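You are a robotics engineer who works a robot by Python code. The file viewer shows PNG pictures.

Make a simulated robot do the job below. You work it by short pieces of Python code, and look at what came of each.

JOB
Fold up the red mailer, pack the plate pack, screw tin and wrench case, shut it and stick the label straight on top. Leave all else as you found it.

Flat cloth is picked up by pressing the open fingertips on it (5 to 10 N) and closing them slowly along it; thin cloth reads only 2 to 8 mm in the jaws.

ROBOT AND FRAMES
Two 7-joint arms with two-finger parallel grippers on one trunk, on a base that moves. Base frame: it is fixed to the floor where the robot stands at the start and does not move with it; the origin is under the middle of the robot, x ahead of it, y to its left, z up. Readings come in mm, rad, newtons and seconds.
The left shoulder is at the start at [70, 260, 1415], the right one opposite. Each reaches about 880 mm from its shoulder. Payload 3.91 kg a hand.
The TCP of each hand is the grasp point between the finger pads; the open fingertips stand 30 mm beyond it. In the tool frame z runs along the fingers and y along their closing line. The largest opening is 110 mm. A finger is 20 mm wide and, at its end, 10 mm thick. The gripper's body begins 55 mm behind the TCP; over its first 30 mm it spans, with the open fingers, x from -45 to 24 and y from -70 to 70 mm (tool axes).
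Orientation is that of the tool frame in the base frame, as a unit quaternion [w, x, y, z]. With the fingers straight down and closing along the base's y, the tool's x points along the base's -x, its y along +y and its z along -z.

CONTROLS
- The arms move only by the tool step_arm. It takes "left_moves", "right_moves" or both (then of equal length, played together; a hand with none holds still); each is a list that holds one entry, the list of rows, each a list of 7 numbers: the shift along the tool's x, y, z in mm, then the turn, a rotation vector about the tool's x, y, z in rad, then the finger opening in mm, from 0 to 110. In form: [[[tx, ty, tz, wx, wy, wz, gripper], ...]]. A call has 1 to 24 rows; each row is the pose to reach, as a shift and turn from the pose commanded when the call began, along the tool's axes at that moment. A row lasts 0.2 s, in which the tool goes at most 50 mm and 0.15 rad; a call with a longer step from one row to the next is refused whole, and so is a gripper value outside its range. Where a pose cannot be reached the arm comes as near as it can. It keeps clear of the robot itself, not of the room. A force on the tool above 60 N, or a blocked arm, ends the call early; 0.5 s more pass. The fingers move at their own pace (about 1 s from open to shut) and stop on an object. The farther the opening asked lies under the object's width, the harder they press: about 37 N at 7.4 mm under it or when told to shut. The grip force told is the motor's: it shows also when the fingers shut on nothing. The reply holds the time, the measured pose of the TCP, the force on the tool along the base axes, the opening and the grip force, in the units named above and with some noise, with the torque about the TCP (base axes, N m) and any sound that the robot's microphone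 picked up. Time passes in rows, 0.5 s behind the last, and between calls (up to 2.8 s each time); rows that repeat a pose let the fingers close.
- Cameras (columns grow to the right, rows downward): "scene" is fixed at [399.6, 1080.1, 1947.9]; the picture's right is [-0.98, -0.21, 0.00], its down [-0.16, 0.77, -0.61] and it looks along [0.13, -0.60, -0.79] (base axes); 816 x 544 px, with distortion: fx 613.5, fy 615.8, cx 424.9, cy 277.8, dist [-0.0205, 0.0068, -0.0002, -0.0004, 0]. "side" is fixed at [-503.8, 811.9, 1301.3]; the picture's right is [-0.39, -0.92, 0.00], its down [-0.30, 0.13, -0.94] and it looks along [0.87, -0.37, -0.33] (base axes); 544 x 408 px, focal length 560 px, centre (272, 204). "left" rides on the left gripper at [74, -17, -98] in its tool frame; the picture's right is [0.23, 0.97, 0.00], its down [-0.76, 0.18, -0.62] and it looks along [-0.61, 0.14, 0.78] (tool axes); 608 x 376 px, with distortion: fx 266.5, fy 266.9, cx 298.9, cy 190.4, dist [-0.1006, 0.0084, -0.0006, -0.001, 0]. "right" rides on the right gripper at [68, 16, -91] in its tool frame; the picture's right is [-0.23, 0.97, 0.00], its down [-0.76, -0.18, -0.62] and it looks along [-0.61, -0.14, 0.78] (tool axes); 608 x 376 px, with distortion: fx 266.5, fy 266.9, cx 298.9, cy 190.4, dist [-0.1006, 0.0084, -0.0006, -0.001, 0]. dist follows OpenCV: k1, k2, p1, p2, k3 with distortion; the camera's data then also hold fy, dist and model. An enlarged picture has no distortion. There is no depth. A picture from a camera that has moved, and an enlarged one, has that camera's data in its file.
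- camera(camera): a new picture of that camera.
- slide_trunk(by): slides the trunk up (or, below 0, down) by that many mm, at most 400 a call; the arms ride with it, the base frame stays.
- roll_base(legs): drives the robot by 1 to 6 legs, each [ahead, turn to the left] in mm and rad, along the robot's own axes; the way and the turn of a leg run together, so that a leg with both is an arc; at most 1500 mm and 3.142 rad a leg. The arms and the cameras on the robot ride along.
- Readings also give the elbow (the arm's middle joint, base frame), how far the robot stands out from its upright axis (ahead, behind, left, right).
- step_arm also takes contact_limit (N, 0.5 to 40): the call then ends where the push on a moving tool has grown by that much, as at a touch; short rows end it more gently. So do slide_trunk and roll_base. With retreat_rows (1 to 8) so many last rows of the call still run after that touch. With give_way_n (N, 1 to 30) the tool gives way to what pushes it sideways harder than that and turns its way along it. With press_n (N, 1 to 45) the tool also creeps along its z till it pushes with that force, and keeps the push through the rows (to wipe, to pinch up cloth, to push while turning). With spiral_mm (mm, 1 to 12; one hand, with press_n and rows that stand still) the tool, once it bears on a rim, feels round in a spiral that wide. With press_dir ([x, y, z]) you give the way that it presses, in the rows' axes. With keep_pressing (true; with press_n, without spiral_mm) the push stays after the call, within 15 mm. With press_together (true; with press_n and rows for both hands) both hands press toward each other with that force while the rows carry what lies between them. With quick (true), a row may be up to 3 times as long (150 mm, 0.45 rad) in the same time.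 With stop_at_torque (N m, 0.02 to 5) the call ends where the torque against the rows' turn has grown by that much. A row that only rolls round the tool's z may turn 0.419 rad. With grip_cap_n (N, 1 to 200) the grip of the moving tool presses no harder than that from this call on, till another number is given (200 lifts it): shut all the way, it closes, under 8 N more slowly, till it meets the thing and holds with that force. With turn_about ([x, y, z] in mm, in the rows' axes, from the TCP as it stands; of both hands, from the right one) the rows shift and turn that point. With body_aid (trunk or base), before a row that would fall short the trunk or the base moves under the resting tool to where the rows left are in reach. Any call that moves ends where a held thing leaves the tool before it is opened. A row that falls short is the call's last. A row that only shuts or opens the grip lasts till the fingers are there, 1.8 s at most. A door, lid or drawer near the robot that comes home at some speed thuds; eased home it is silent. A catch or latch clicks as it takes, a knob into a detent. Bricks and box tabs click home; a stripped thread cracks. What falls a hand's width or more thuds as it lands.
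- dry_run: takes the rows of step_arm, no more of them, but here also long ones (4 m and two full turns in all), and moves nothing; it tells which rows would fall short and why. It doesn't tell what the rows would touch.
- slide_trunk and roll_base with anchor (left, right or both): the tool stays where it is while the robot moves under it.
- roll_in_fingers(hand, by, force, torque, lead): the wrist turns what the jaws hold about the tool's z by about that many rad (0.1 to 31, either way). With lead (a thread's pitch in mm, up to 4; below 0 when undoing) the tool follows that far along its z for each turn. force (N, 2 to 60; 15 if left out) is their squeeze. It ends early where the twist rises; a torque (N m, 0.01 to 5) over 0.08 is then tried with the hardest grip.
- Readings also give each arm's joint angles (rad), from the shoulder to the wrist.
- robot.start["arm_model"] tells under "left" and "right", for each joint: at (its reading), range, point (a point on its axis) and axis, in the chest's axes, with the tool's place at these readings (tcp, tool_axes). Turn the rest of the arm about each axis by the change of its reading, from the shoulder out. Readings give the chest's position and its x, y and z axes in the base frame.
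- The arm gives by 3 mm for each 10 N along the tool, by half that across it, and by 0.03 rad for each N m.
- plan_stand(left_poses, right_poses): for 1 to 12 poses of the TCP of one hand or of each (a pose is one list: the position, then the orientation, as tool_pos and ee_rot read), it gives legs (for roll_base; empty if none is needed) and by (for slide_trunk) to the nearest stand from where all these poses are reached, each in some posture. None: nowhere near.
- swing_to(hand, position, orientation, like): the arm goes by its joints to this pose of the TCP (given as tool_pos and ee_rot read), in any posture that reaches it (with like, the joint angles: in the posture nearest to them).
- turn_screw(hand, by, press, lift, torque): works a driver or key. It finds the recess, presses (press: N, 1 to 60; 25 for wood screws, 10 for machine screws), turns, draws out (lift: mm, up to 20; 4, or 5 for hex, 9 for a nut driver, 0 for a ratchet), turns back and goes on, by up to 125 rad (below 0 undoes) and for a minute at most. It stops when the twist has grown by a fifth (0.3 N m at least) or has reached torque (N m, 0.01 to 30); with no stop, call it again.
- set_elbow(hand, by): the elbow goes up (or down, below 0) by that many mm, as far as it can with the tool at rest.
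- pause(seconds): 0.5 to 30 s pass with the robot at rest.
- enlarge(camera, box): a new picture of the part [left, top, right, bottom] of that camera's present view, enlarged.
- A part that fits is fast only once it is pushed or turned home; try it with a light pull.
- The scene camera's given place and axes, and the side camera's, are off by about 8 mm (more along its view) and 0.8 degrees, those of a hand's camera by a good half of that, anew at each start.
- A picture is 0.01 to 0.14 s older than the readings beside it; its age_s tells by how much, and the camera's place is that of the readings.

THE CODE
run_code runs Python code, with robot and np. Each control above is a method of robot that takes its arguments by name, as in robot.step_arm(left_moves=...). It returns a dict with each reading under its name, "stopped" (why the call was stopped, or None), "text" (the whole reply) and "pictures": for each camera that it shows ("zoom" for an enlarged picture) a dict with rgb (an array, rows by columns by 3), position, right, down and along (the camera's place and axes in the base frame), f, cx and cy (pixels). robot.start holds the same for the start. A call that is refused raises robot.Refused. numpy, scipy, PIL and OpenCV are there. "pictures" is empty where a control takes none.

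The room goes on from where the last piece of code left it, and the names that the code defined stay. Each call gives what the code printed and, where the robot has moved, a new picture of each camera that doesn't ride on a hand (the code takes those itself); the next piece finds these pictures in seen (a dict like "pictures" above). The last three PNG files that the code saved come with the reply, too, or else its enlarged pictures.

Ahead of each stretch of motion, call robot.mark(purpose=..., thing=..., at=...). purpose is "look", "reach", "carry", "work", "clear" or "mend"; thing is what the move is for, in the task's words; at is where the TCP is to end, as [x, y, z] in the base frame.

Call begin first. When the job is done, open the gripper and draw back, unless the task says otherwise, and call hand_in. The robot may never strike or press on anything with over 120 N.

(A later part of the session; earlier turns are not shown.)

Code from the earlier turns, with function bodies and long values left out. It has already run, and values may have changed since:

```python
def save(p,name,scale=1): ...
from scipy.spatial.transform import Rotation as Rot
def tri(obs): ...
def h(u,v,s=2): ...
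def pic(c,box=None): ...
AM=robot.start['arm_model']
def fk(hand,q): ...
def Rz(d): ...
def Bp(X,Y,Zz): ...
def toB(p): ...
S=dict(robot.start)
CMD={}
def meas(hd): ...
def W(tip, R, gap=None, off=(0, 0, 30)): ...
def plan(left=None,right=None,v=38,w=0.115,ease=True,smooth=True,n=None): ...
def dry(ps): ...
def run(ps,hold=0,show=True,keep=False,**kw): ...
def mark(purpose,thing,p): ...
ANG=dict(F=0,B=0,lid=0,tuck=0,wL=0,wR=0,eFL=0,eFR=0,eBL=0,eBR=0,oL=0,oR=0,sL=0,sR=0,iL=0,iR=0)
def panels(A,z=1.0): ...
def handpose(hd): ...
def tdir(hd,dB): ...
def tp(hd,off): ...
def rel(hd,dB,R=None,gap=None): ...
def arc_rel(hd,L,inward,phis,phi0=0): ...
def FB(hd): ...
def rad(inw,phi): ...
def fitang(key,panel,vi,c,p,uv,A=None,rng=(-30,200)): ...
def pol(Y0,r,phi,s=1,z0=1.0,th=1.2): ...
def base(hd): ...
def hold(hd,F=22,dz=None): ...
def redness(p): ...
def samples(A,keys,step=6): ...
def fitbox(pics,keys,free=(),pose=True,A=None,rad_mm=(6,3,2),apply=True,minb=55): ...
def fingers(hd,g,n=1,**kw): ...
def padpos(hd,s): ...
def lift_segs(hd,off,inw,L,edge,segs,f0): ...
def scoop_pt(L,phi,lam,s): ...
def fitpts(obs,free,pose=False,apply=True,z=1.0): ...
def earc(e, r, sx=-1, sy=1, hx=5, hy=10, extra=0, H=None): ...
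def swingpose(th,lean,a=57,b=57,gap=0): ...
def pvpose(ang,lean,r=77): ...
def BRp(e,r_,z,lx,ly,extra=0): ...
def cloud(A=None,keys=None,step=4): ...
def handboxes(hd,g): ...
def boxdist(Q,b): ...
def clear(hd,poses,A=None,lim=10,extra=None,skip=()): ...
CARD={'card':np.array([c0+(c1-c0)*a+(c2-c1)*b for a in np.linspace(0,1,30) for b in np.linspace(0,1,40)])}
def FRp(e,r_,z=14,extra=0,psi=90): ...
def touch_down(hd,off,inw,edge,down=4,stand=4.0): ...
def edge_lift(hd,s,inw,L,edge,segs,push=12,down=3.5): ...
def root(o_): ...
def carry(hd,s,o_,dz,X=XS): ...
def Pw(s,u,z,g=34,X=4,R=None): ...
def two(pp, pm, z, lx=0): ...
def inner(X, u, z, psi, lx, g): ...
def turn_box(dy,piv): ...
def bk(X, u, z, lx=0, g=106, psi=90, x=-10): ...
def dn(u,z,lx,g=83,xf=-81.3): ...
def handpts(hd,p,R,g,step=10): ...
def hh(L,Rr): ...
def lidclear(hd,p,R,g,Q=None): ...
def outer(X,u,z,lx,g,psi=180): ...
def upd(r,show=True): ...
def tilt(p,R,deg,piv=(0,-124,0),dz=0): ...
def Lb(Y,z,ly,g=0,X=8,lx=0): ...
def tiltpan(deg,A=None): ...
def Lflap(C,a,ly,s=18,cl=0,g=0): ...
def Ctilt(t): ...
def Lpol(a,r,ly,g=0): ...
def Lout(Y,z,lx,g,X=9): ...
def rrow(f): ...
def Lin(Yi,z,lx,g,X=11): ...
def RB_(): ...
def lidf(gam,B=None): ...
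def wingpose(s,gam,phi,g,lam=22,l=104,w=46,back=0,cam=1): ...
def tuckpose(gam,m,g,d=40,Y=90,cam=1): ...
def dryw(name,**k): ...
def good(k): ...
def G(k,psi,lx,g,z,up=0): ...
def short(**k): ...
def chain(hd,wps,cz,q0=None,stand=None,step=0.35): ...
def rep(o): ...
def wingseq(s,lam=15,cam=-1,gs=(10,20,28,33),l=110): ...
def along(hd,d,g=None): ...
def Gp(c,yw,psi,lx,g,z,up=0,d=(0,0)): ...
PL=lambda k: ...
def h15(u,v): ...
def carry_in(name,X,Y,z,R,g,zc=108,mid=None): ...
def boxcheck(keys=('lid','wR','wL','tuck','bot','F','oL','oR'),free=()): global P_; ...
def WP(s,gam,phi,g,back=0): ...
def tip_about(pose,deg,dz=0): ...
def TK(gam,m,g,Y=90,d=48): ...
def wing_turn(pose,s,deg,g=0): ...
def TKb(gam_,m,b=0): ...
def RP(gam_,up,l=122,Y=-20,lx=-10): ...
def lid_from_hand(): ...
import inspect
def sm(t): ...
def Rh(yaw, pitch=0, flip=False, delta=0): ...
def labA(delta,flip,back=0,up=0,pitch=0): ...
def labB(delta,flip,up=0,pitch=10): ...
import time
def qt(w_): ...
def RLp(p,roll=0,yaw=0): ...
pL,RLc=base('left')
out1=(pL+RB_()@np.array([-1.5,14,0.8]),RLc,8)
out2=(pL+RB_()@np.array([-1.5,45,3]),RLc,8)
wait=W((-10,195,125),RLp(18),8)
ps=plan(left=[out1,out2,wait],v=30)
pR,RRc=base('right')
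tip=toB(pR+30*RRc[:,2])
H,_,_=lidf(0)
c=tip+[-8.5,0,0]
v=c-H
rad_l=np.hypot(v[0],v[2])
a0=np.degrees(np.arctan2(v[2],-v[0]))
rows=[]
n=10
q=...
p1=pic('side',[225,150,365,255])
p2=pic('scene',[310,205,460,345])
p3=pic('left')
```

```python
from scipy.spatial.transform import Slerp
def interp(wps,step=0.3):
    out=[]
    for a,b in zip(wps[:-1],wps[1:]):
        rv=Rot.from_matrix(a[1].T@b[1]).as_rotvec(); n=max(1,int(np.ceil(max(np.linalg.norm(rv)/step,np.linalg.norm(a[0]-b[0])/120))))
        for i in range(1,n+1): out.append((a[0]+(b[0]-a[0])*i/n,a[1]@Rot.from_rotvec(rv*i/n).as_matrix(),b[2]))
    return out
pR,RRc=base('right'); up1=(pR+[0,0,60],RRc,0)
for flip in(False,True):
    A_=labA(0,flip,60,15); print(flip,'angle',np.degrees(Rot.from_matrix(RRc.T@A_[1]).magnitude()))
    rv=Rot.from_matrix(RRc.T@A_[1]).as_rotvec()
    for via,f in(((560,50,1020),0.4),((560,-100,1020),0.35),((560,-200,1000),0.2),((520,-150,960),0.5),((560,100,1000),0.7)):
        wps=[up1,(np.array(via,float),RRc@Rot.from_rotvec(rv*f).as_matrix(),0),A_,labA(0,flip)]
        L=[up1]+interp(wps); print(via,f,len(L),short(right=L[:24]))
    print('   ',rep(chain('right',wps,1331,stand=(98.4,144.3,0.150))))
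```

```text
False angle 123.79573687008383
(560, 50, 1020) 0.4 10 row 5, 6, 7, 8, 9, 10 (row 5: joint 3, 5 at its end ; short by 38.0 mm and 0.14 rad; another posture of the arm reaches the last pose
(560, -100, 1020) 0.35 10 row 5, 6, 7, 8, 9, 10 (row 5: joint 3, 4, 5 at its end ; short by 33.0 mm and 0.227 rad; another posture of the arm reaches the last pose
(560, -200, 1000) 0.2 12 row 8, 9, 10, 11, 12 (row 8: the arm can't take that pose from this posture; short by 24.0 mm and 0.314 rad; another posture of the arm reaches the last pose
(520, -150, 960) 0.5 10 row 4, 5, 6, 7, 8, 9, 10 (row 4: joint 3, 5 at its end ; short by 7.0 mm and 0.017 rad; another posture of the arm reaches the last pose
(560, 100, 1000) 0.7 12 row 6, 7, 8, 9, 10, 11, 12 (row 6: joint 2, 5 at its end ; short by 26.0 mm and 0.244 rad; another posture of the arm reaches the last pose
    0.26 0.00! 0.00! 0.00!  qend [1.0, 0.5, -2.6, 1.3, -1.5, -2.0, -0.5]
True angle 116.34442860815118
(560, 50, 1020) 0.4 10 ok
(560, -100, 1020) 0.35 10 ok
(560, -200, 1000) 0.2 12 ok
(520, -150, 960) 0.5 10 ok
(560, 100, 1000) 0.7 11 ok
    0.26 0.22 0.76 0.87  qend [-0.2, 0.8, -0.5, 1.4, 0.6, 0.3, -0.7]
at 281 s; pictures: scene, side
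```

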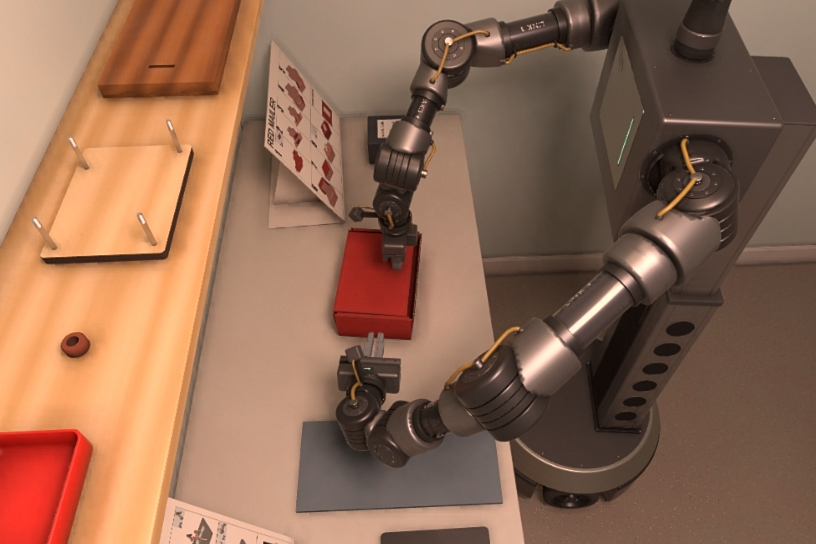

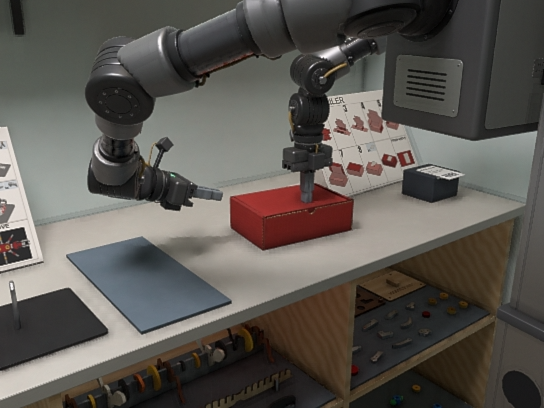

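```python
ST=(98.7,143.7,8.52,1331.2)
def fkb(hd,q):
    a,b,P=fk(hd,q); Rb=Rz(ST[2]); o=np.array([ST[0],ST[1],ST[3]]); return Rb@a+o,Rb@b,P@Rb.T+o
def jac(hd,q):
    p,R,_=fkb(hd,q); J=np.zeros((6,7))
    for i in range(7):
        d=q.copy(); d[i]+=1e-5; p2,R2,_=fkb(hd,d); J[:3,i]=(p2-p)/1e-5/1000; J[3:,i]=Rot.from_matrix(R2@R.T).as_rotvec()/1e-5
    return J,p,R
def minnorm(hd,q,rows,k=0.0):
    q=np.array(q,float); out=[]; rg=np.array(AM[hd]['range']); mid=rg.mean(1); hw=(rg[:,1]-rg[:,0])/2
    for w_ in rows:
        for it in range(6):
            J,p,R=jac(hd,q); e=np.r_[(w_[0]-p)/1000,Rot.from_matrix(w_[1]@R.T).as_rotvec()]
            Jp=np.linalg.pinv(J,1e-3); dq=Jp@e*(0.5 if it<3 else 1)
            if it<3: dq+=(np.eye(7)-Jp@J)@(-k*((q-mid)/hw)**3/hw)
            q=np.clip(q+dq,rg[:,0],rg[:,1])
        out.append((q.copy(),fkb(hd,q)[2],np.linalg.norm(e[:3])*1000))
    return out
qa=[0.864,0.616,-1.934,1.073,0.632,1.056,-1.658]
for k in(0,0.05,0.2): print(k,minnorm('left',qa,ps['left'],k)[-1][0].round(2))
print('actual',S['left_joint angles'],S['left_elbow'],fkb('left',np.array(S['left_joint angles']))[2][3].round())
print(S['right_joint angles'],S['right_elbow'],fkb('right',np.array(S['right_joint angles']))[2].round())
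mw=np.array([-0.2385,0.971,0])
A_=labA(0,True,60,15); rv=Rot.from_matrix(RRc.T@A_[1]).as_rotvec()
for via,f in(((560,50,1020),0.4),((560,100,1000),0.7),((560,100,960),1.0),((560,0,950),0.9)):
    wps=[up1,(np.array(via,float),RRc@Rot.from_rotvec(rv*f).as_matrix(),0),A_,labA(0,True)]
    rows=plan(right=wps)['right']
    for k in (0,0.2):
        o=minnorm('right',S['right_joint angles'],rows,k)
        print(via,f,k,len(rows),'wall',[int(x[1][3]@mw+541.3) for x in o[::2]],'maxerr %.0f'%max(x[2] for x in o),o[-1][0].round(1),o[-1][1][3].round())
```

```text
0 [ 1.2  0.7 -2.3  1.   0.6  1.1 -1.8]
0.05 [ 1.2  0.7 -2.2  1.1  0.6  1.1 -1.9]
0.2 [ 1.2  0.7 -2.2  1.1  0.4  1.1 -1.9]
actual [1.192, 0.726, -2.25, 1.049, 0.585, 1.061, -1.826] [361.8, 676.1, 1204.0] [ 362.  682. 1203.]
[1.504, -0.197, -2.149, 1.157, -1.023, 0.157, -0.154] [549.5, 46.8, 1291.3] [[ 196.  -32. 1331.]
 [ 206. -104. 1331.]
 [ 313.  -65. 1324.]
 [ 552.   49. 1290.]
 [ 602.  247. 1175.]
 [ 614.  247. 1099.]
 [ 614.  246. 1044.]]
(560, 50, 1020) 0.4 0 22 wall [449, 428, 356, 266, 163, 57, 30, 30, 46, 74, 93] maxerr 0 [ 0.3  0.9 -1.6  1.3  1.3 -0.  -0.3] [ 331. -372. 1093.]
(560, 50, 1020) 0.4 0.2 22 wall [448, 426, 354, 263, 160, 57, 31, 31, 48, 80, 102] maxerr 0 [ 0.   0.9 -1.   1.4  1.   0.2 -0.5] [ 275. -374. 1074.]
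(560, 100, 1000) 0.7 0 31 wall [450, 440, 403, 364, 327, 292, 249, 215, 196, 141, 88, 65, 65, 75, 88, 101] maxerr 11 [ 0.4  0.9 -1.8  1.2  1.4 -0.1 -0.3] [ 349. -367. 1098.]
(560, 100, 1000) 0.7 0.2 31 wall [448, 438, 400, 360, 321, 283, 236, 196, 190, 136, 86, 66, 69, 85, 103, 119] maxerr 0 [-0.   0.9 -0.9  1.4  0.9  0.2 -0.6] [ 258. -371. 1066.]
(560, 100, 960) 1.0 0 36 wall [450, 440, 406, 373, 343, 315, 286, 325, 404, 380, 368, 345, 280, 209, 166, 153, 157, 179] maxerr 180 [ 1.   0.5 -2.6  1.2 -1.5 -2.   2.9] [ 492. -235. 1119.]
(560, 100, 960) 1.0 0.2 36 wall [448, 438, 403, 368, 334, 302, 264, 278, 267, 259, 273, 264, 204, 146, 115, 107, 112, 125] maxerr 16 [-0.1  0.8 -0.7  1.4  0.7  0.3 -0.7] [ 236. -362. 1055.]
(560, 0, 950) 0.9 0 30 wall [449, 438, 399, 357, 315, 267, 205, 195, 173, 156, 117, 83, 75, 82, 93] maxerr 10 [ 0.4  0.9 -1.8  1.2  1.3 -0.1 -0.3] [ 346. -368. 1097.]
(560, 0, 950) 0.9 0.2 30 wall [448, 435, 396, 352, 306, 252, 185, 171, 159, 156, 123, 92, 86, 98, 113] maxerr 0 [-0.1  0.9 -0.8  1.4  0.8  0.2 -0.6] [ 253. -369. 1064.]
at 281 s; pictures: none, as the robot has not moved
```

```python
qs=minnorm('right',S['right_joint angles'],[(pR+[0,0,30],RRc,0),(pR+[0,0,70],RRc,0)])[-1][0]
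for flip,qg in((False,[-0.3,0.3,0.4,1.45,-0.4,0.4,1.8]),(True,[-0.3,0.4,0.2,1.45,-0.2,0.4,-1.2]),(True,[-0.2,0.6,-0.2,1.45,0.2,0.4,-1.0])):
    A_=labA(0,flip,70,25)
    qe=minnorm('right',qg,[A_,A_])[-1][0]; print(flip,qe.round(2))
    p_s=fkb('right',qs)[0]; d=A_[0]-p_s; d/=np.linalg.norm(d)
    for f in np.linspace(0,1,11):
        p,R,P=fkb('right',qs+(qe-qs)*f); v=p-p_s
        print('  %.1f'%f,p.round(),'z',R[:,2].round(1),'dev %.0f'%np.linalg.norm(v-(v@d)*d),'elb',P[3].round(),'wall %.0f'%(P[3]@mw+541.3))
```

```text
False [-0.4  0.3  0.5  1.6 -0.4  0.4  1.9]
  0.0 [614. 245. 976.] z [ 0.  0. -1.] dev 0 elb [ 560.   35. 1340.] wall 441
  0.1 [520. 319. 963.] z [-0.3  0.3 -0.9] dev 101 elb [ 560.   20. 1272.] wall 427
  0.2 [462. 375. 991.] z [-0.5  0.5 -0.7] dev 161 elb [ 548.    2. 1205.] wall 413
  0.3 [ 450.  406. 1035.] z [-0.5  0.7 -0.4] dev 178 elb [ 524.  -20. 1141.] wall 397
  0.4 [ 482.  405. 1072.] z [-0.4  0.9 -0.1] dev 160 elb [ 488.  -46. 1083.] wall 380
  0.5 [ 541.  368. 1082.] z [-0.2  1.   0.1] dev 119 elb [ 440.  -75. 1034.] wall 363
  0.6 [ 605.  293. 1060.] z [0.1 1.  0.2] dev 77 elb [ 383. -108.  995.] wall 345
  0.7 [ 651.  183. 1013.] z [0.4 0.9 0.3] dev 61 elb [ 318. -142.  970.] wall 328
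  0.8 [663.  46. 956.] z [0.7 0.7 0.2] dev 64 elb [ 248. -177.  961.] wall 310
  0.9 [ 637. -107.  912.] z [0.9 0.5 0.1] dev 49 elb [ 178. -212.  969.] wall 293
  1.0 [ 578. -262.  899.] z [1.  0.3 0. ] dev 0 elb [ 110. -246.  993.] wall 276
True [-0.5  0.4  0.3  1.6 -0.2  0.4 -1.1]
  0.0 [614. 245. 976.] z [ 0.  0. -1.] dev 0 elb [ 560.   35. 1340.] wall 441
  0.1 [523. 315. 957.] z [-0.3  0.3 -0.9] dev 100 elb [ 561.   16. 1269.] wall 423
  0.2 [466. 369. 978.] z [-0.5  0.5 -0.7] dev 157 elb [ 549.   -6. 1200.] wall 404
  0.3 [ 455.  399. 1015.] z [-0.5  0.8 -0.4] dev 170 elb [ 523.  -32. 1134.] wall 385
  0.4 [ 485.  397. 1045.] z [-0.4  0.9 -0.1] dev 146 elb [ 484.  -62. 1076.] wall 365
  0.5 [ 541.  358. 1050.] z [-0.1  1.   0.1] dev 98 elb [ 434.  -96. 1027.] wall 345
  0.6 [ 600.  282. 1026.] z [0.2 1.  0.2] dev 46 elb [ 374. -132.  992.] wall 324
  0.7 [641. 172. 981.] z [0.5 0.9 0.2] dev 36 elb [ 307. -169.  971.] wall 304
  0.8 [651.  36. 932.] z [0.7 0.7 0.2] dev 54 elb [ 238. -207.  967.] wall 283
  0.9 [ 627. -114.  899.] z [0.9 0.5 0.1] dev 45 elb [ 169. -245.  981.] wall 263
  1.0 [ 578. -262.  899.] z [ 1.   0.3 -0. ] dev 0 elb [ 106. -281. 1011.] wall 243
True [-0.5  0.7 -0.1  1.6  0.3  0.4 -0.9]
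  0.0 [614. 245. 976.] z [ 0.  0. -1.] dev 0 elb [ 560.   35. 1340.] wall 441
  0.1 [533. 307. 946.] z [-0.3  0.3 -0.9] dev 93 elb [ 564.    7. 1267.] wall 414
  0.2 [484. 354. 953.] z [-0.4  0.6 -0.7] dev 143 elb [ 552.  -24. 1195.] wall 387
  0.3 [476. 378. 975.] z [-0.4  0.8 -0.4] dev 148 elb [ 524.  -59. 1128.] wall 359
  0.4 [503. 371. 989.] z [-0.3  0.9 -0.2] dev 119 elb [ 482.  -97. 1070.] wall 332
  0.5 [551. 327. 984.] z [-0.  1.  0.] dev 69 elb [ 429. -138. 1025.] wall 305
  0.6 [598. 247. 958.] z [0.3 1.  0.1] dev 25 elb [ 367. -181.  996.] wall 278
  0.7 [627. 136. 921.] z [0.5 0.8 0.1] dev 44 elb [ 302. -224.  984.] wall 252
  0.8 [632.   5. 889.] z [0.8 0.6 0. ] dev 61 elb [ 236. -267.  990.] wall 226
  0.9 [ 612. -133.  879.] z [0.9 0.4 0. ] dev 47 elb [ 177. -308. 1012.] wall 200
  1.0 [ 578. -262.  899.] z [1.  0.3 0. ] dev 0 elb [ 126. -346. 1050.] wall 176
at 281 s; pictures: none, as the robot has not moved
```

```python
def mkfast(hd):
    m=AM[hd]; ax=np.array(m['axis'],float); ax/=np.linalg.norm(ax,axis=1,keepdims=True); pt_=np.array(m['point'],float); at=np.array(m['at']); tcp=np.array(m['tcp']); TA=np.array(m['tool_axes']).T
    K=[np.array([[0,-a[2],a[1]],[a[2],0,-a[0]],[-a[1],a[0],0]]) for a in ax]; K2=[k@k for k in K]; I=np.eye(3)
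    rg=np.array(m['range']); mid=rg.mean(1); hw=(rg[:,1]-rg[:,0])/2
    def fj(q):
        R=Rz_ST; t=o_ST; P=np.empty((7,3)); Aa=np.empty((7,3)); s=np.sin(q-at); c=1-np.cos(q-at)
        for i in range(7):
            P[i]=R@pt_[i]+t; Aa[i]=R@ax[i]; R=R@(I+s[i]*K[i]+c[i]*K2[i]); t=P[i]-R@pt_[i]
        p=R@tcp+t; return p,R@TA,P,np.r_[np.cross(Aa,(p-P)/1000).T,Aa.T]
    def sim(q,rows,k=0.03):
        q=np.array(q,float); Q=[];PP=[];E=[]
        for w_ in rows:
            for it in range(3):
                p,R,P,J=fj(q); D=w_[1]@R.T; e=np.r_[(w_[0]-p)/1000,0.5*(D[2,1]-D[1,2]),0.5*(D[0,2]-D[2,0]),0.5*(D[1,0]-D[0,1])]
                Jp=J.T@np.linalg.inv(J@J.T+1e-5*np.eye(6)); dq=Jp@e*(0.5 if it==0 else 1)
                if it==0: g=-3*k*((q-mid)/hw)**3/hw; dq+=g-Jp@(J@g)
                q=np.clip(q+dq,rg[:,0],rg[:,1])
            Q.append(q);PP.append(P);E.append(np.linalg.norm(e))
        Q=np.array(Q); return Q,np.array(PP),np.array(E),(hw-abs(Q-mid)).min(1)
    return sim
Rz_ST=Rz(ST[2]); o_ST=np.array([ST[0],ST[1],ST[3]]); simR=mkfast('right'); simL=mkfast('left')
rs=np.random.RandomState(1); res=[]; t0=time.time()
up1=(pR+[0,0,45],RRc,0)
def mkpath(x,flip):
    A_=labA(0,flip,55,12); rv=Rot.from_matrix(RRc.T@A_[1]).as_rotvec()
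    v1=(np.array(x[:3]),Rot.from_rotvec(x[4:7]).as_matrix()@RRc@Rot.from_rotvec(rv*x[3]).as_matrix(),0)
    return [up1,v1,A_,labA(0,flip)]
def cost(x,flip):
    wps=mkpath(x,flip); rows=[up1]+interp(wps,0.12); Q,PP,E,M=simR(S['right_joint angles'],rows)
    wall=(PP[:,3]@mw+541.3).min(); zmin=min((r_[0]+30*r_[1][:,2])[2] for r_ in rows if r_[0][1]>60)
    L=sum(np.linalg.norm(a[0]-b[0])/38+Rot.from_matrix(a[1].T@b[1]).magnitude()/0.115 for a,b in zip(wps[:-1],wps[1:]))
    return L+max(0,160-wall)*0.3+max(0,0.17-M.min())*100+E.max()*300+max(0,920-zmin)*0.3,L,wall,M.min(),E.max()
best={}
for flip in(True,False):
    x=np.array([560,50,980,0.6,0,0,0.]); sg=np.array([60,80,40,.2,.3,.3,.3]); c=cost(x,flip); t0=time.time()
    while time.time()-t0<22:
        y=x+sg*rs.randn(7)*rs.choice([1,.4,.15]); cy=cost(y,flip)
        if cy[0]<c[0]: x,c=y,cy
    best[flip]=x; print(flip,np.round(x,2).tolist(),np.round(c,2).tolist())
```

```text
True [632.05, 75.75, 937.78, 0.63, 0.57, -0.2, 0.3] [59.08, 35.89, 86.52, 0.17, 0.0]
False [606.67, 82.92, 934.53, 0.91, -0.69, -0.93, 0.88] [51.23, 50.71, 178.78, 0.24, 0.0]
at 281 s; pictures: none, as the robot has not moved
```

```python
def elbow_sim(q,w_,by):
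    q=np.array(q,float); z0=fkb('right',q)[2][3][2]; rg=np.array(AM['right']['range'])
    for i in range(200):
        J,p,R=jac('right',q); nv=np.linalg.svd(J)[2][-1]
        dz=fkb('right',q+1e-3*nv)[2][3][2]-fkb('right',q)[2][3][2]
        if abs(dz)<0.01: break
        q2=q+nv*0.05*np.sign(dz)*np.sign(by); q2=simR(q2,[w_],0)[0][-1]
        if min((q2-rg[:,0]).min(),(rg[:,1]-q2).min())<0.1: break
        q=q2
        if abs(fkb('right',q)[2][3][2]-z0)>abs(by): break
    return q,fkb('right',q)[2][3][2]-z0
for flip in(True,False):
    A_=labA(0,flip,55,12); rv=Rot.from_matrix(RRc.T@A_[1]).as_rotvec()
    for via,f in(((610,80,950),0.3),((610,60,950),0.45),((610,20,940),0.6),((610,-30,930),0.75)):
        V=(np.array(via,float),RRc@Rot.from_rotvec(rv*f).as_matrix(),0)
        Q,PP,E,M=simR(S['right_joint angles'],[up1]+interp([up1,V],0.12))
        q2,dz=elbow_sim(Q[-1],V,-250)
        Q2,PP2,E2,M2=simR(q2,interp([V,A_,labA(0,flip)],0.12))
        Q3,PP3,E3,M3=simR(Q2[-1],interp([labA(0,flip),labA(0,flip,30,60),labB(0,flip,50),labB(0,flip)],0.05))
        print(flip,via,f,'m%.2f wall%.0f'%(M.min(),(PP[:,3]@mw+541.3).min()),PP[-1,3].round(),'dz %.0f'%dz,q2.round(1),'| m%.2f wall%.0f'%(M2.min(),(PP2[:,3]@mw+541.3).min()),Q2[-1].round(1),'| m%.2f e%.3f'%(M3.min(),E3.max()),Q3[-1].round(1),PP3[-1,3].round())
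```

```text
True (610, 80, 950) 0.3 m0.24 wall185 [ 563. -228. 1290.] dz -166 [ 0.9  0.6 -1.   2.  -1.4 -0.8 -0.2] | m0.33 wall81 [-0.2  0.8 -0.6  1.4  0.6  0.3 -0.7] | m0.13 e0.010 [ 0.  -0.3 -0.9  1.4  0.9 -0.1 -1.7] [214.  22. 973.]
True (610, 60, 950) 0.45 m0.24 wall130 [ 521. -295. 1241.] dz -248 [ 0.3  0.3 -0.2  2.1 -1.4 -1.  -0.7] | m0.37 wall255 [-0.2  0.3  0.4  1.4 -0.5  0.3 -1.4] | m0.00 e0.283 [-0.2 -0.4 -0.4  1.5  0.4  0.1 -2. ] [143.  47. 989.]
True (610, 20, 940) 0.6 m0.24 wall98 [ 456. -344. 1177.] dz -225 [-0.1  0.   0.2  2.1 -1.  -0.9 -1.4] | m0.45 wall305 [-0.1  0.2  0.6  1.4 -0.7  0.3 -1.5] | m0.00 e0.356 [-0.2 -0.4 -0.4  1.5  0.3  0.1 -2.1] [138.  45. 989.]
True (610, -30, 930) 0.75 m0.24 wall96 [ 409. -359. 1136.] dz -181 [-0.2 -0.   0.3  2.  -0.8 -0.5 -1.6] | m0.44 wall299 [-0.1  0.2  0.6  1.4 -0.7  0.3 -1.5] | m0.00 e0.342 [-0.2 -0.4 -0.4  1.5  0.4  0.1 -2.1] [139.  45. 989.]
False (610, 80, 950) 0.3 m0.23 wall394 [ 574.  -11. 1350.] dz -29 [ 1.6  0.  -2.2  1.9 -1.4 -0.5 -0. ] | m0.00 wall139 [ 1.   0.5 -2.6  1.3 -1.4 -2.  -0.2] | m0.00 e0.514 [ 1.  -0.2 -2.1  1.4 -0.9 -1.8 -1.7] [ 493.   39. 1127.]
False (610, 60, 950) 0.45 m0.06 wall427 [ 558.   40. 1330.] dz 0 [ 1.6 -0.2 -2.5  2.  -1.4 -0.7  0.2] | m0.00 wall180 [ 1.4  0.4 -2.6  1.7 -0.7 -1.9  3. ] | m0.00 e1.037 [ 1.2 -0.3 -2.6  1.4  1.1 -1.8  3. ] [ 494.   85. 1169.]
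False (610, 20, 940) 0.6 m0.00 wall435 [ 526.   94. 1282.] dz 0 [ 1.5 -0.4 -2.6  2.  -1.5 -0.8  0.6] | m0.00 wall178 [ 1.3  0.4 -2.6  1.7 -0.9 -1.9  3. ] | m0.00 e0.994 [ 1.2 -0.3 -2.6  1.4  1.1 -1.8  3. ] [ 493.   85. 1170.]
False (610, -30, 930) 0.75 m0.00 wall436 [ 514.  108. 1262.] dz 0 [ 1.5 -0.4 -2.6  2.2 -1.5 -0.8  0.9] | m0.00 wall49 [ 2.7  2.  -2.6  1.9  1.   0.2 -3. ] | m0.00 e1.119 [ 1.1 -0.4 -2.6  1.3  1.2 -1.9 -3. ] [ 484.  103. 1175.]
at 281 s; pictures: none, as the robot has not moved
```

```python
pR,RRc=base('right'); up1=(pR+[0,0,22],RRc,0)
mark('clear','red mailer lid',up1[0])
r=run({'right':[(pR+[0,0,z_],RRc,0) for z_ in(4,12,22)]},keep=True)
p1=pic('side',[225,150,365,255]); save(p1,'a.png',2)
p2=pic('scene',[310,205,460,345]); save(p2,'b.png',1.5)
p3=pic('left'); save(p3,'c.png',2)
ANG['lid']=94; ANG['tuck']=82
```

```text
t 281.6 stopped: None
  left B tcp [-16.  223.1 133.1] tip [-15.8 194.5 124. ] F [0.2 1.  0.7] gap 7.4 0.1 q [1.19, 0.73, -2.25, 1.05, 0.58, 1.06, -1.83]
  right B tcp [-38.9 -19.6 130. ] tip [-38.9 -19.7 100. ] F [0.7 0.  0.7] gap 0.1 28.8 q [1.54, -0.18, -2.12, 1.2, -1.05, 0.16, -0.13]
  >> right joints allow a turn about the tool's z of: [3.316, -3.142] | stops so far: 2, the hardest at 85 N
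at 282 s; pictures: scene, side, a.png, b.png, c.png
```

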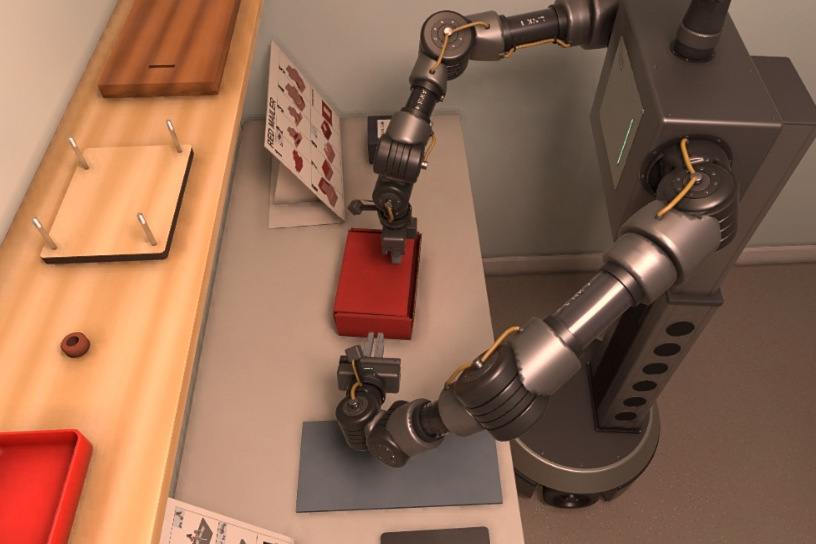

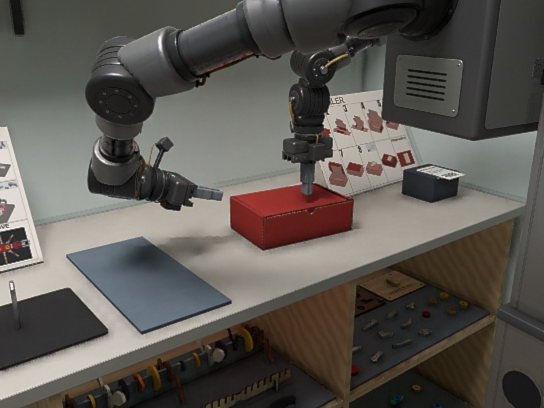

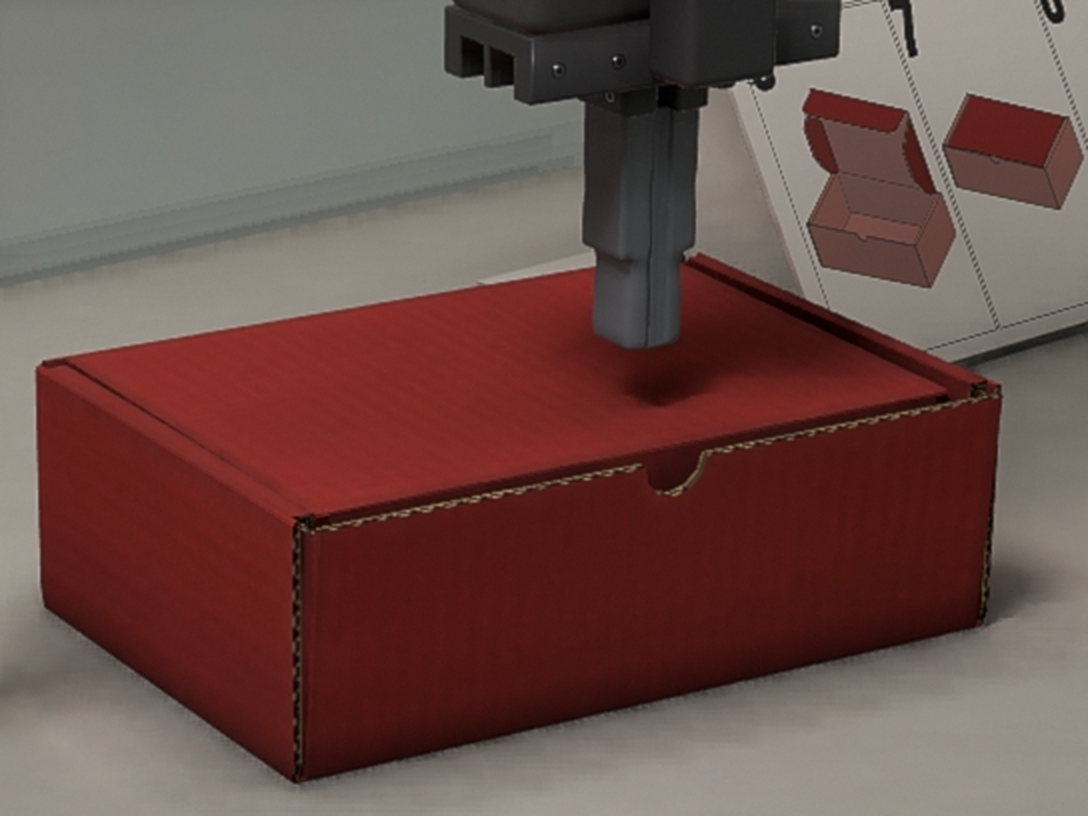

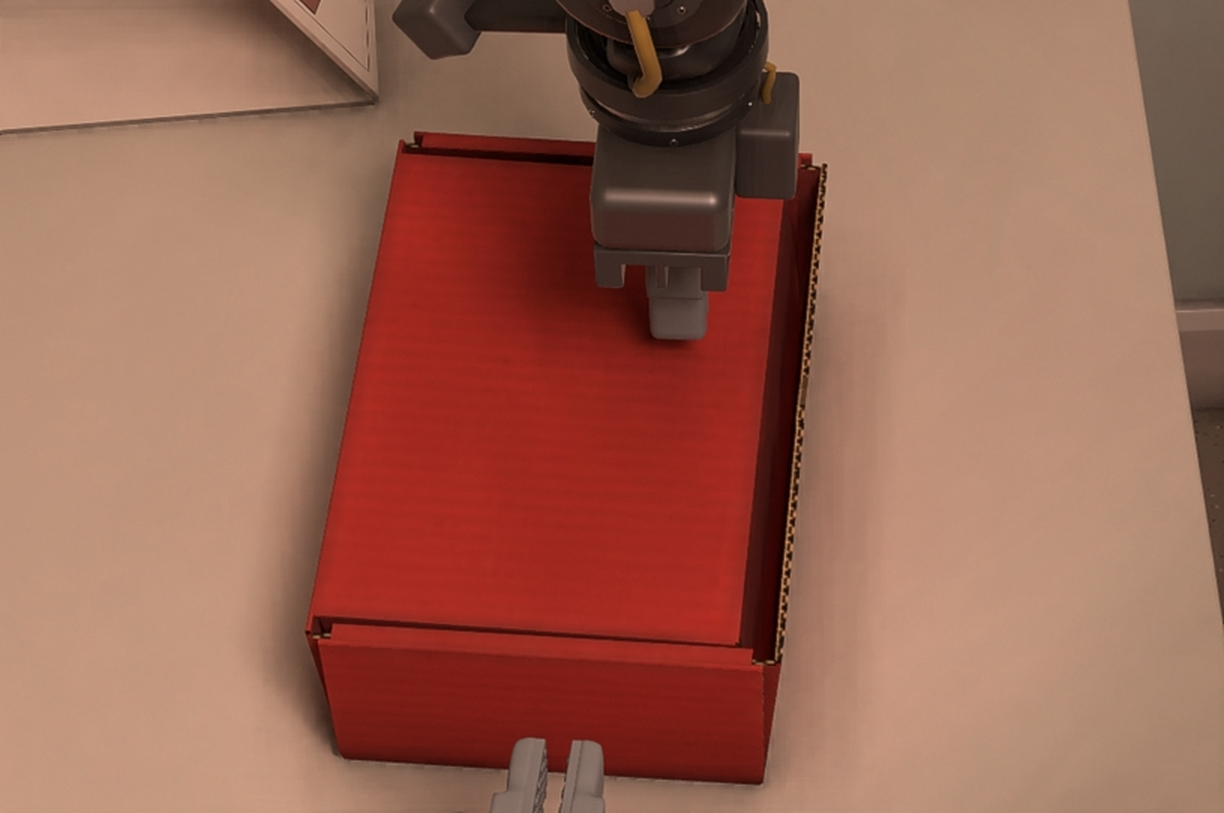

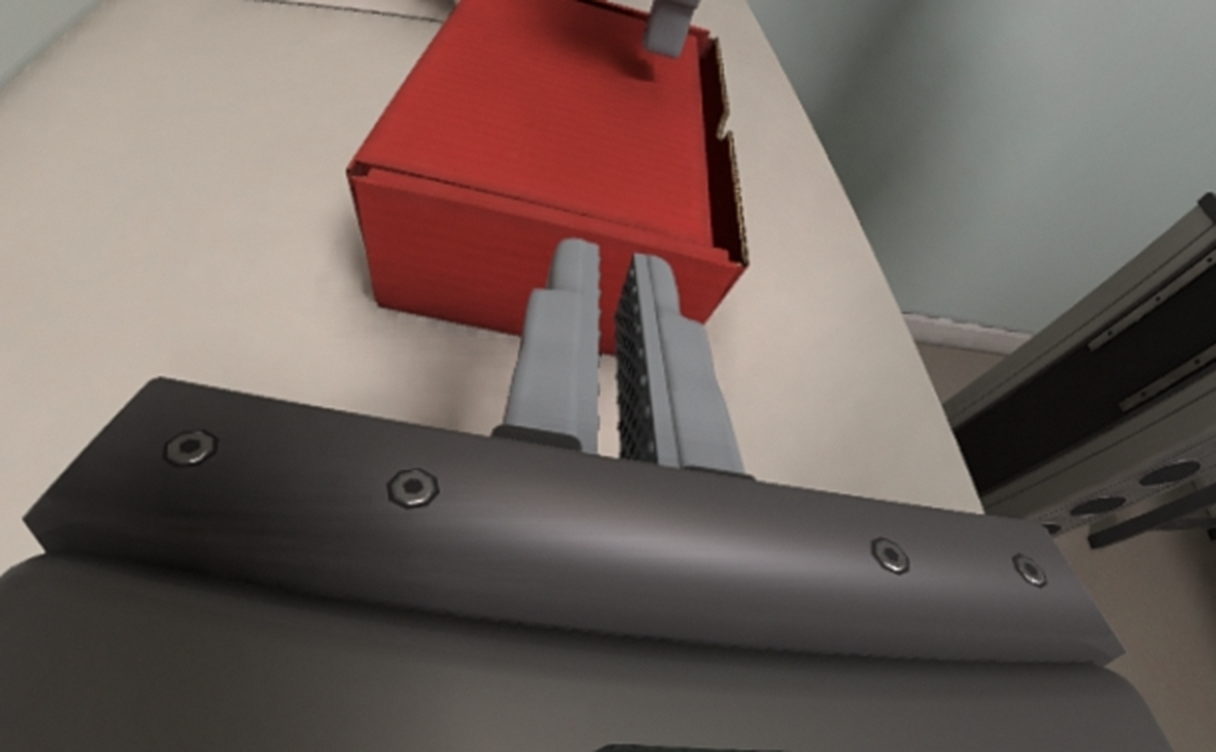

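```python
pR,RRc=base('right'); A_=labA(0,True,55,12); rv=Rot.from_matrix(RRc.T@A_[1]).as_rotvec()
for via,f in(((610,90,955),0.45),((610,90,955),0.55),((610,110,955),0.6),((610,60,950),0.5)):
    V=(np.array(via,float),RRc@Rot.from_rotvec(rv*f).as_matrix(),26)
    U=(pR+[-2,-30,24],RRc@Rot.from_rotvec(rv*0.07).as_matrix(),26)
    ps=plan(right=[U,V]); rows=ps['right']
    Q,PP,E,M=simR(S['right_joint angles'],rows)
    print(via,f,len(rows),'m%.2f wall%.0f'%(M.min(),(PP[:,3]@mw+541.3).min()),Q[-1].round(1),end=' ')
    for by in(-150,-200):
        q2,dz=elbow_sim(Q[-1],V,by); Q2,PP2,E2,M2=simR(q2,interp([V,A_,labA(0,True)],0.12))
        print('| dz %.0f m%.2f wall%.0f'%(dz,M2.min(),(PP2[:,3]@mw+541.3).min()),Q2[-1].round(1),end=' ')
    print(); clear('right',rows,lim=30,extra=CARD)
```

```text
(610, 90, 955) 0.45 8 m0.33 wall157 [ 1.3  0.7 -2.   2.1 -0.3 -0.9 -0.2] | dz -152 m0.39 wall90 [-0.1  0.8 -0.6  1.4  0.7  0.3 -0.7] | dz -204 m0.39 wall155 [-0.3  0.6 -0.1  1.5  0.2  0.4 -1. ] 
right near: nothing
(610, 90, 955) 0.55 10 m0.33 wall142 [ 1.1  0.7 -2.   2.1  0.2 -1.  -0.6] | dz -151 m0.39 wall108 [-0.2  0.8 -0.6  1.4  0.6  0.3 -0.7] | dz -201 m0.40 wall184 [-0.3  0.5 -0.   1.5  0.1  0.4 -1. ] 
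right near: nothing
(610, 110, 955) 0.6 11 m0.33 wall161 [ 1.1  0.6 -2.   2.1  0.5 -1.  -0.8] | dz -151 m0.41 wall113 [-0.1  0.8 -0.6  1.4  0.6  0.3 -0.7] | dz -202 m0.42 wall211 [-0.3  0.5  0.   1.5 -0.   0.4 -1.1] 
right near: nothing
(610, 60, 950) 0.5 9 m0.33 wall122 [ 1.2  0.8 -2.   2.1 -0.  -0.9 -0.5] | dz -152 m0.39 wall105 [-0.2  0.7 -0.5  1.4  0.5  0.3 -0.8] | dz -201 m0.40 wall179 [-0.3  0.5  0.   1.5  0.   0.4 -1.1] 
right near: nothing
at 282 s; pictures: none, as the robot has not moved
```

```python
V=(np.array((610,105,955.)),RRc@Rot.from_rotvec(rv*0.56).as_matrix(),26)
U=(pR+[-2,-25,24],RRc@Rot.from_rotvec(rv*0.08).as_matrix(),26)
ps=plan(right=[U,V]); dry(ps)
mark('reach','label',labA(0,True)[0])
r=run(ps,keep=True)
print(S['right_elbow'],np.array(S['right_elbow'])@mw+541.3)
for by in(-180,-210,-240):
    q2,dz=elbow_sim(S['right_joint angles'],V,by); Q2,PP2,E2,M2=simR(q2,interp([V,A_,labA(0,True)],0.12))
    print('| dz %.0f m%.2f wall%.0f'%(dz,M2.min(),(PP2[:,3]@mw+541.3).min()),q2.round(1),Q2[-1].round(1))
pa=pic('side',[390,145,480,212]); save(pa,'a.png',2)
pb=pic('scene',[350,95,450,175]); save(pb,'b.png',1.5)
pr_=pic('right'); save(pr_,'c.png',2)
```

```text
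dry(10 rows): every row is in reach
t 284.2 stopped: None
  left B tcp [-16.  223.3 132.8] tip [-15.8 194.7 123.7] F [-0.6  0.2  0.1] gap 7.4 0.1 q [1.18, 0.72, -2.25, 1.04, 0.59, 1.06, -1.83]
  right B tcp [ -59.5 -157.3  154.4] tip [ -38.5 -145.6  136.4] F [-0.  -0.2  0.4] gap 25.9 0.0 q [1.21, 0.63, -2.11, 2.08, 0.29, -0.99, -0.55]
  >> right joints allow a turn about the tool's z of: [4.538, -2.618] | stops so far: 2, the hardest at 85 N
[528.1, -261.6, 1204.3] 161.33454999999992
| dz -180 m0.40 wall119 [ 0.3  0.6 -0.8  2.1 -0.3 -1.  -1.1] [-0.2  0.7 -0.5  1.4  0.6  0.3 -0.7]
| dz -211 m0.40 wall167 [ 0.2  0.4 -0.6  2.1 -0.4 -1.  -1.2] [-0.3  0.6 -0.2  1.5  0.2  0.4 -0.9]
| dz -240 m0.41 wall240 [ 0.1  0.2 -0.3  2.1 -0.6 -1.  -1.3] [-0.2  0.4  0.2  1.5 -0.2  0.4 -1.2]
at 284 s; pictures: scene, side, a.png, b.png, c.png
```

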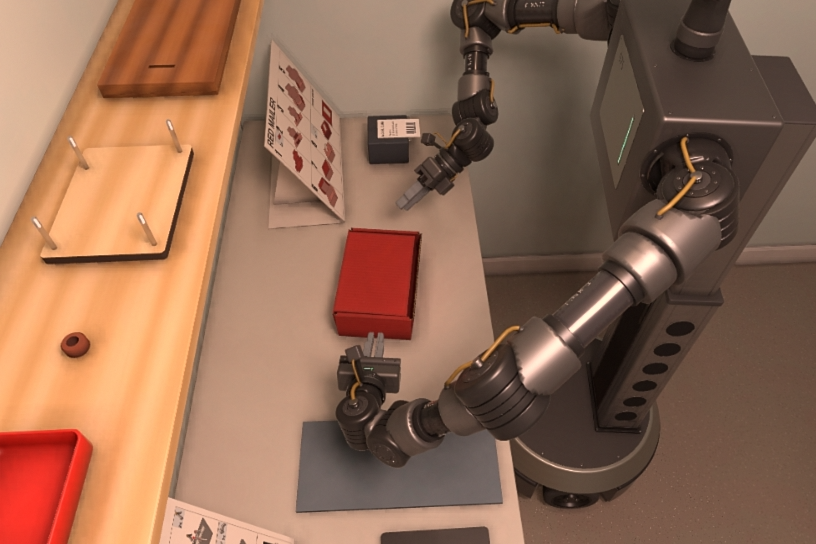

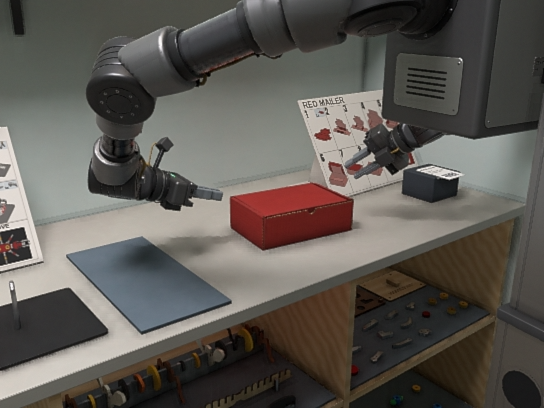

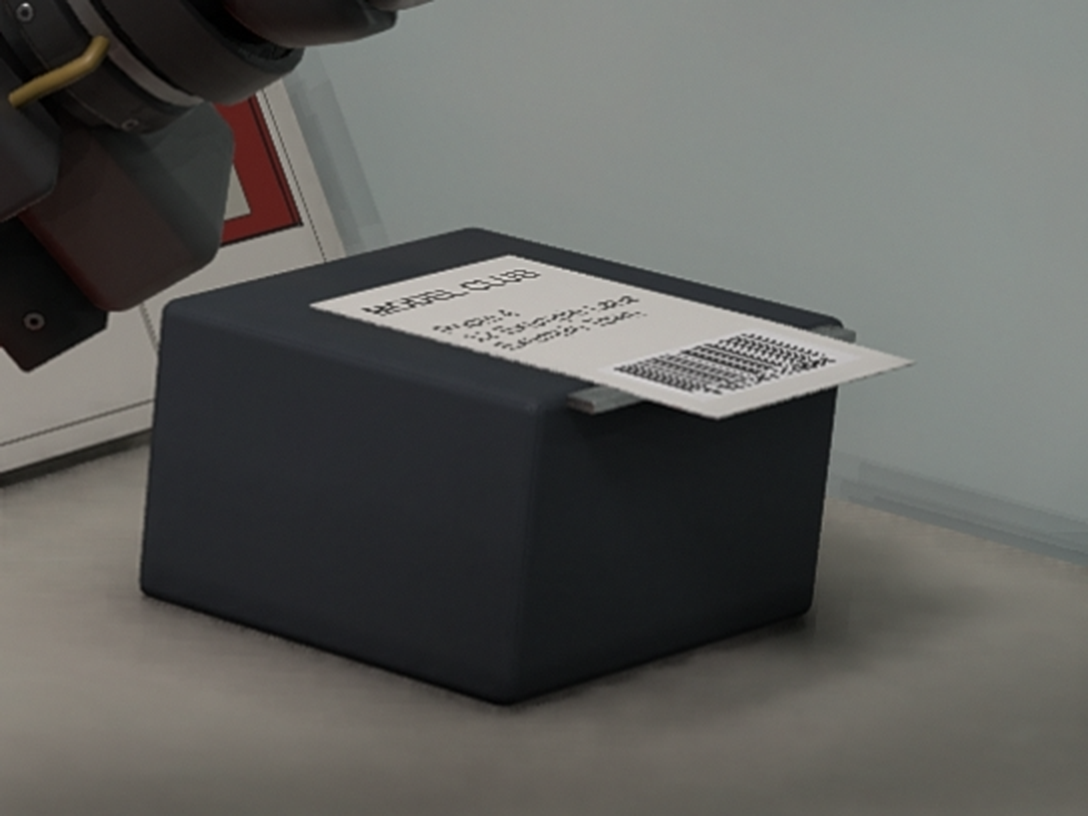

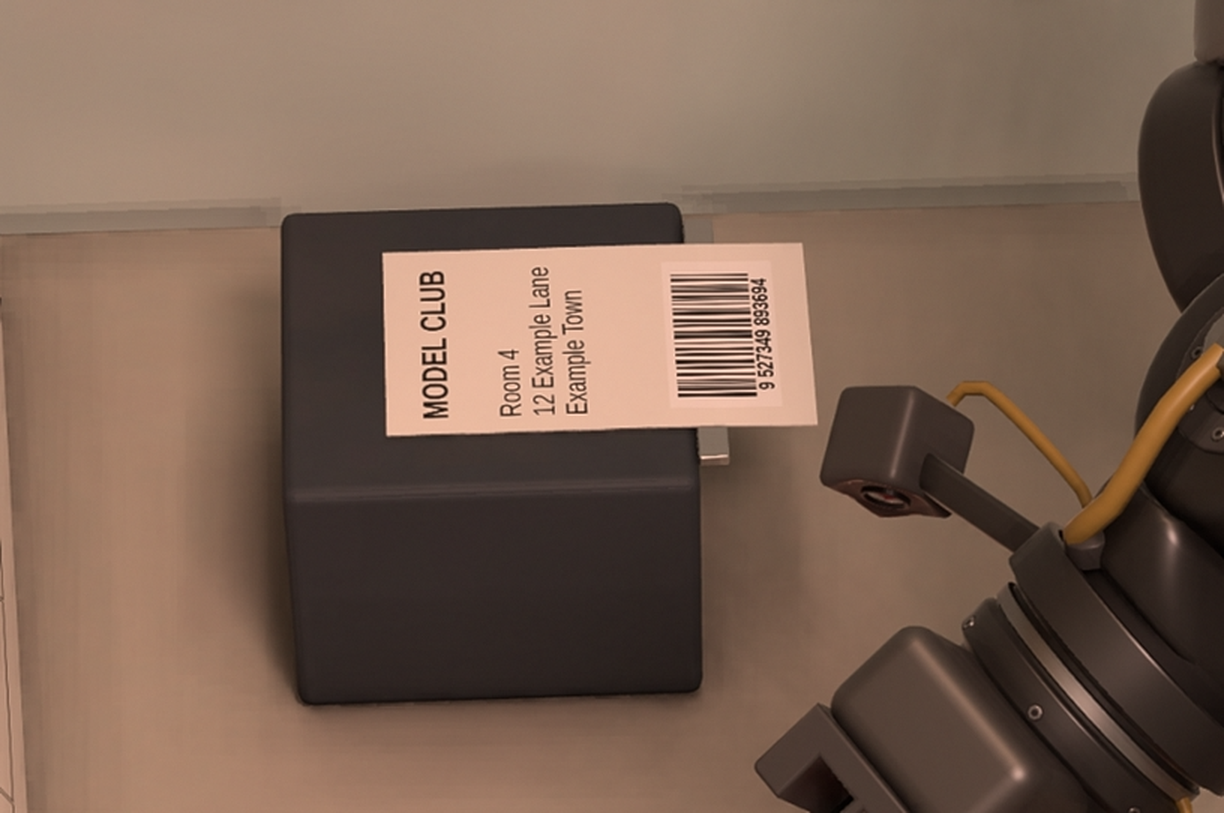

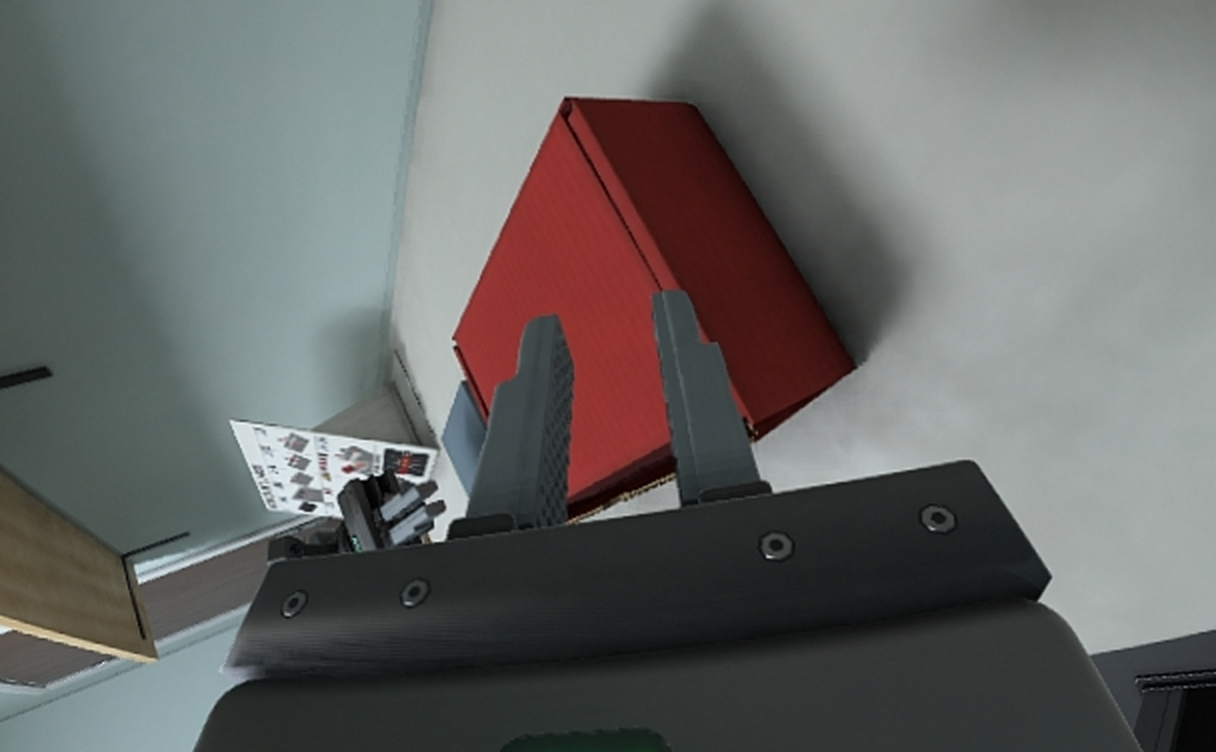

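```python
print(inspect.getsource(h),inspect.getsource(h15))
pts={'fL':((718,419),(817.5,424)),'fR':((916,363),(803,242.5)),'bL':((309,305),(387,436)),'bR':((510,255),(382.5,253)),'lipL':((589,403),(728,455))}
LB={}
for k,(a,b) in pts.items():
    X,e=tri([(pa,h(*a)),(pb,h15(*b))]); LB[k]=X; print(k,X.round(1),np.round(e,2))
ax_=(LB['bL']+LB['bR']-LB['fL']-LB['fR'])/2; print('len',np.linalg.norm(ax_),'yaw',np.degrees(np.arctan2(ax_[1],ax_[0])),'w',np.linalg.norm(LB['fL']-LB['fR']),np.linalg.norm(LB['bL']-LB['bR']))
Fm=(LB['fL']+LB['fR'])/2; print(Fm,'lip in',(LB['lipL']-Fm)@ax_/np.linalg.norm(ax_))
for by in(-30,-60,-90,-120,-160):
    q2,dz=elbow_sim(S['right_joint angles'],V,by); P=fkb('right',q2)[2]; print(round(dz),P[3].round(),round(P[3]@mw+541.3))
```

```text
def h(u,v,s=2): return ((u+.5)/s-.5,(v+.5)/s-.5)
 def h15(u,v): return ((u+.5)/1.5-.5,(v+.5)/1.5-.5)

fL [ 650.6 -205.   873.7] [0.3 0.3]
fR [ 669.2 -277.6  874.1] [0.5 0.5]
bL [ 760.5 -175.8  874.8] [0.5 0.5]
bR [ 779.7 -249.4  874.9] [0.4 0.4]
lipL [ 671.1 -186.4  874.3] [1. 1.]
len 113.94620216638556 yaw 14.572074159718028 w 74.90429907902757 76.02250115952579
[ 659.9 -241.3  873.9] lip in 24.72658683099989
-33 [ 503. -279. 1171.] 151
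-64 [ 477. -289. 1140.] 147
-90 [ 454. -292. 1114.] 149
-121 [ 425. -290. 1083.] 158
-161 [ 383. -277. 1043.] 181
at 284 s; pictures: none, as the robot has not moved
```

```python
labF=Fm.copy()
mark('reach','label',labA(0,True)[0])
r=robot.set_elbow(hand='right',by=-230); upd(r)
print(S['right_elbow'],np.array(S['right_elbow'])@mw+541.3)
print('meas-cmd',(meas('right')[0]-CMD['right'][0]).round(1),np.degrees(Rot.from_matrix(meas('right')[1]@CMD['right'][1].T).magnitude()))
A_=labA(0,True,50,0)
Q2,PP2,E2,M2=simR(S['right_joint angles'],interp([V,A_,labA(0,True)],0.12)); print('m%.2f wall%.0f'%(M2.min(),(PP2[:,3]@mw+541.3).min()),Q2[-1].round(1))
wps=[V,A_,labA(0,True),labA(0,True,30,60),labB(0,True,50),labB(0,True)]
L=interp(wps,0.4); print(len(L),short(right=L))
```

```text
t 286.8 stopped: None
  left B tcp [-16.  222.9 133. ] tip [-15.7 194.3 123.9] F [ 0.4 -0.4 -0.2] gap 7.4 0.0 q [1.19, 0.73, -2.25, 1.04, 0.59, 1.06, -1.83]
  right B tcp [ -59.2 -156.9  154.2] tip [ -38.3 -145.1  136.3] F [-0.3  0.3  0.9] gap 25.9 0.1 q [0.14, 0.34, -0.46, 2.08, -0.51, -1.02, -1.25]
  >> stops so far: 2, the hardest at 85 N
[299.2, -202.7, 976.0] 273.11909999999995
meas-cmd [ 1.5  1.7 -0.4] 0.37547697197587815
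m0.41 wall207 [-0.3  0.5  0.   1.5  0.   0.4 -1.1]
12 row 11, 12 (row 11: the arm would meet the robot's body; short by 11.0 mm and 0.0 rad; the last pose is in reach with the trunk moved by -50.0 mm
at 287 s; pictures: scene, side
```

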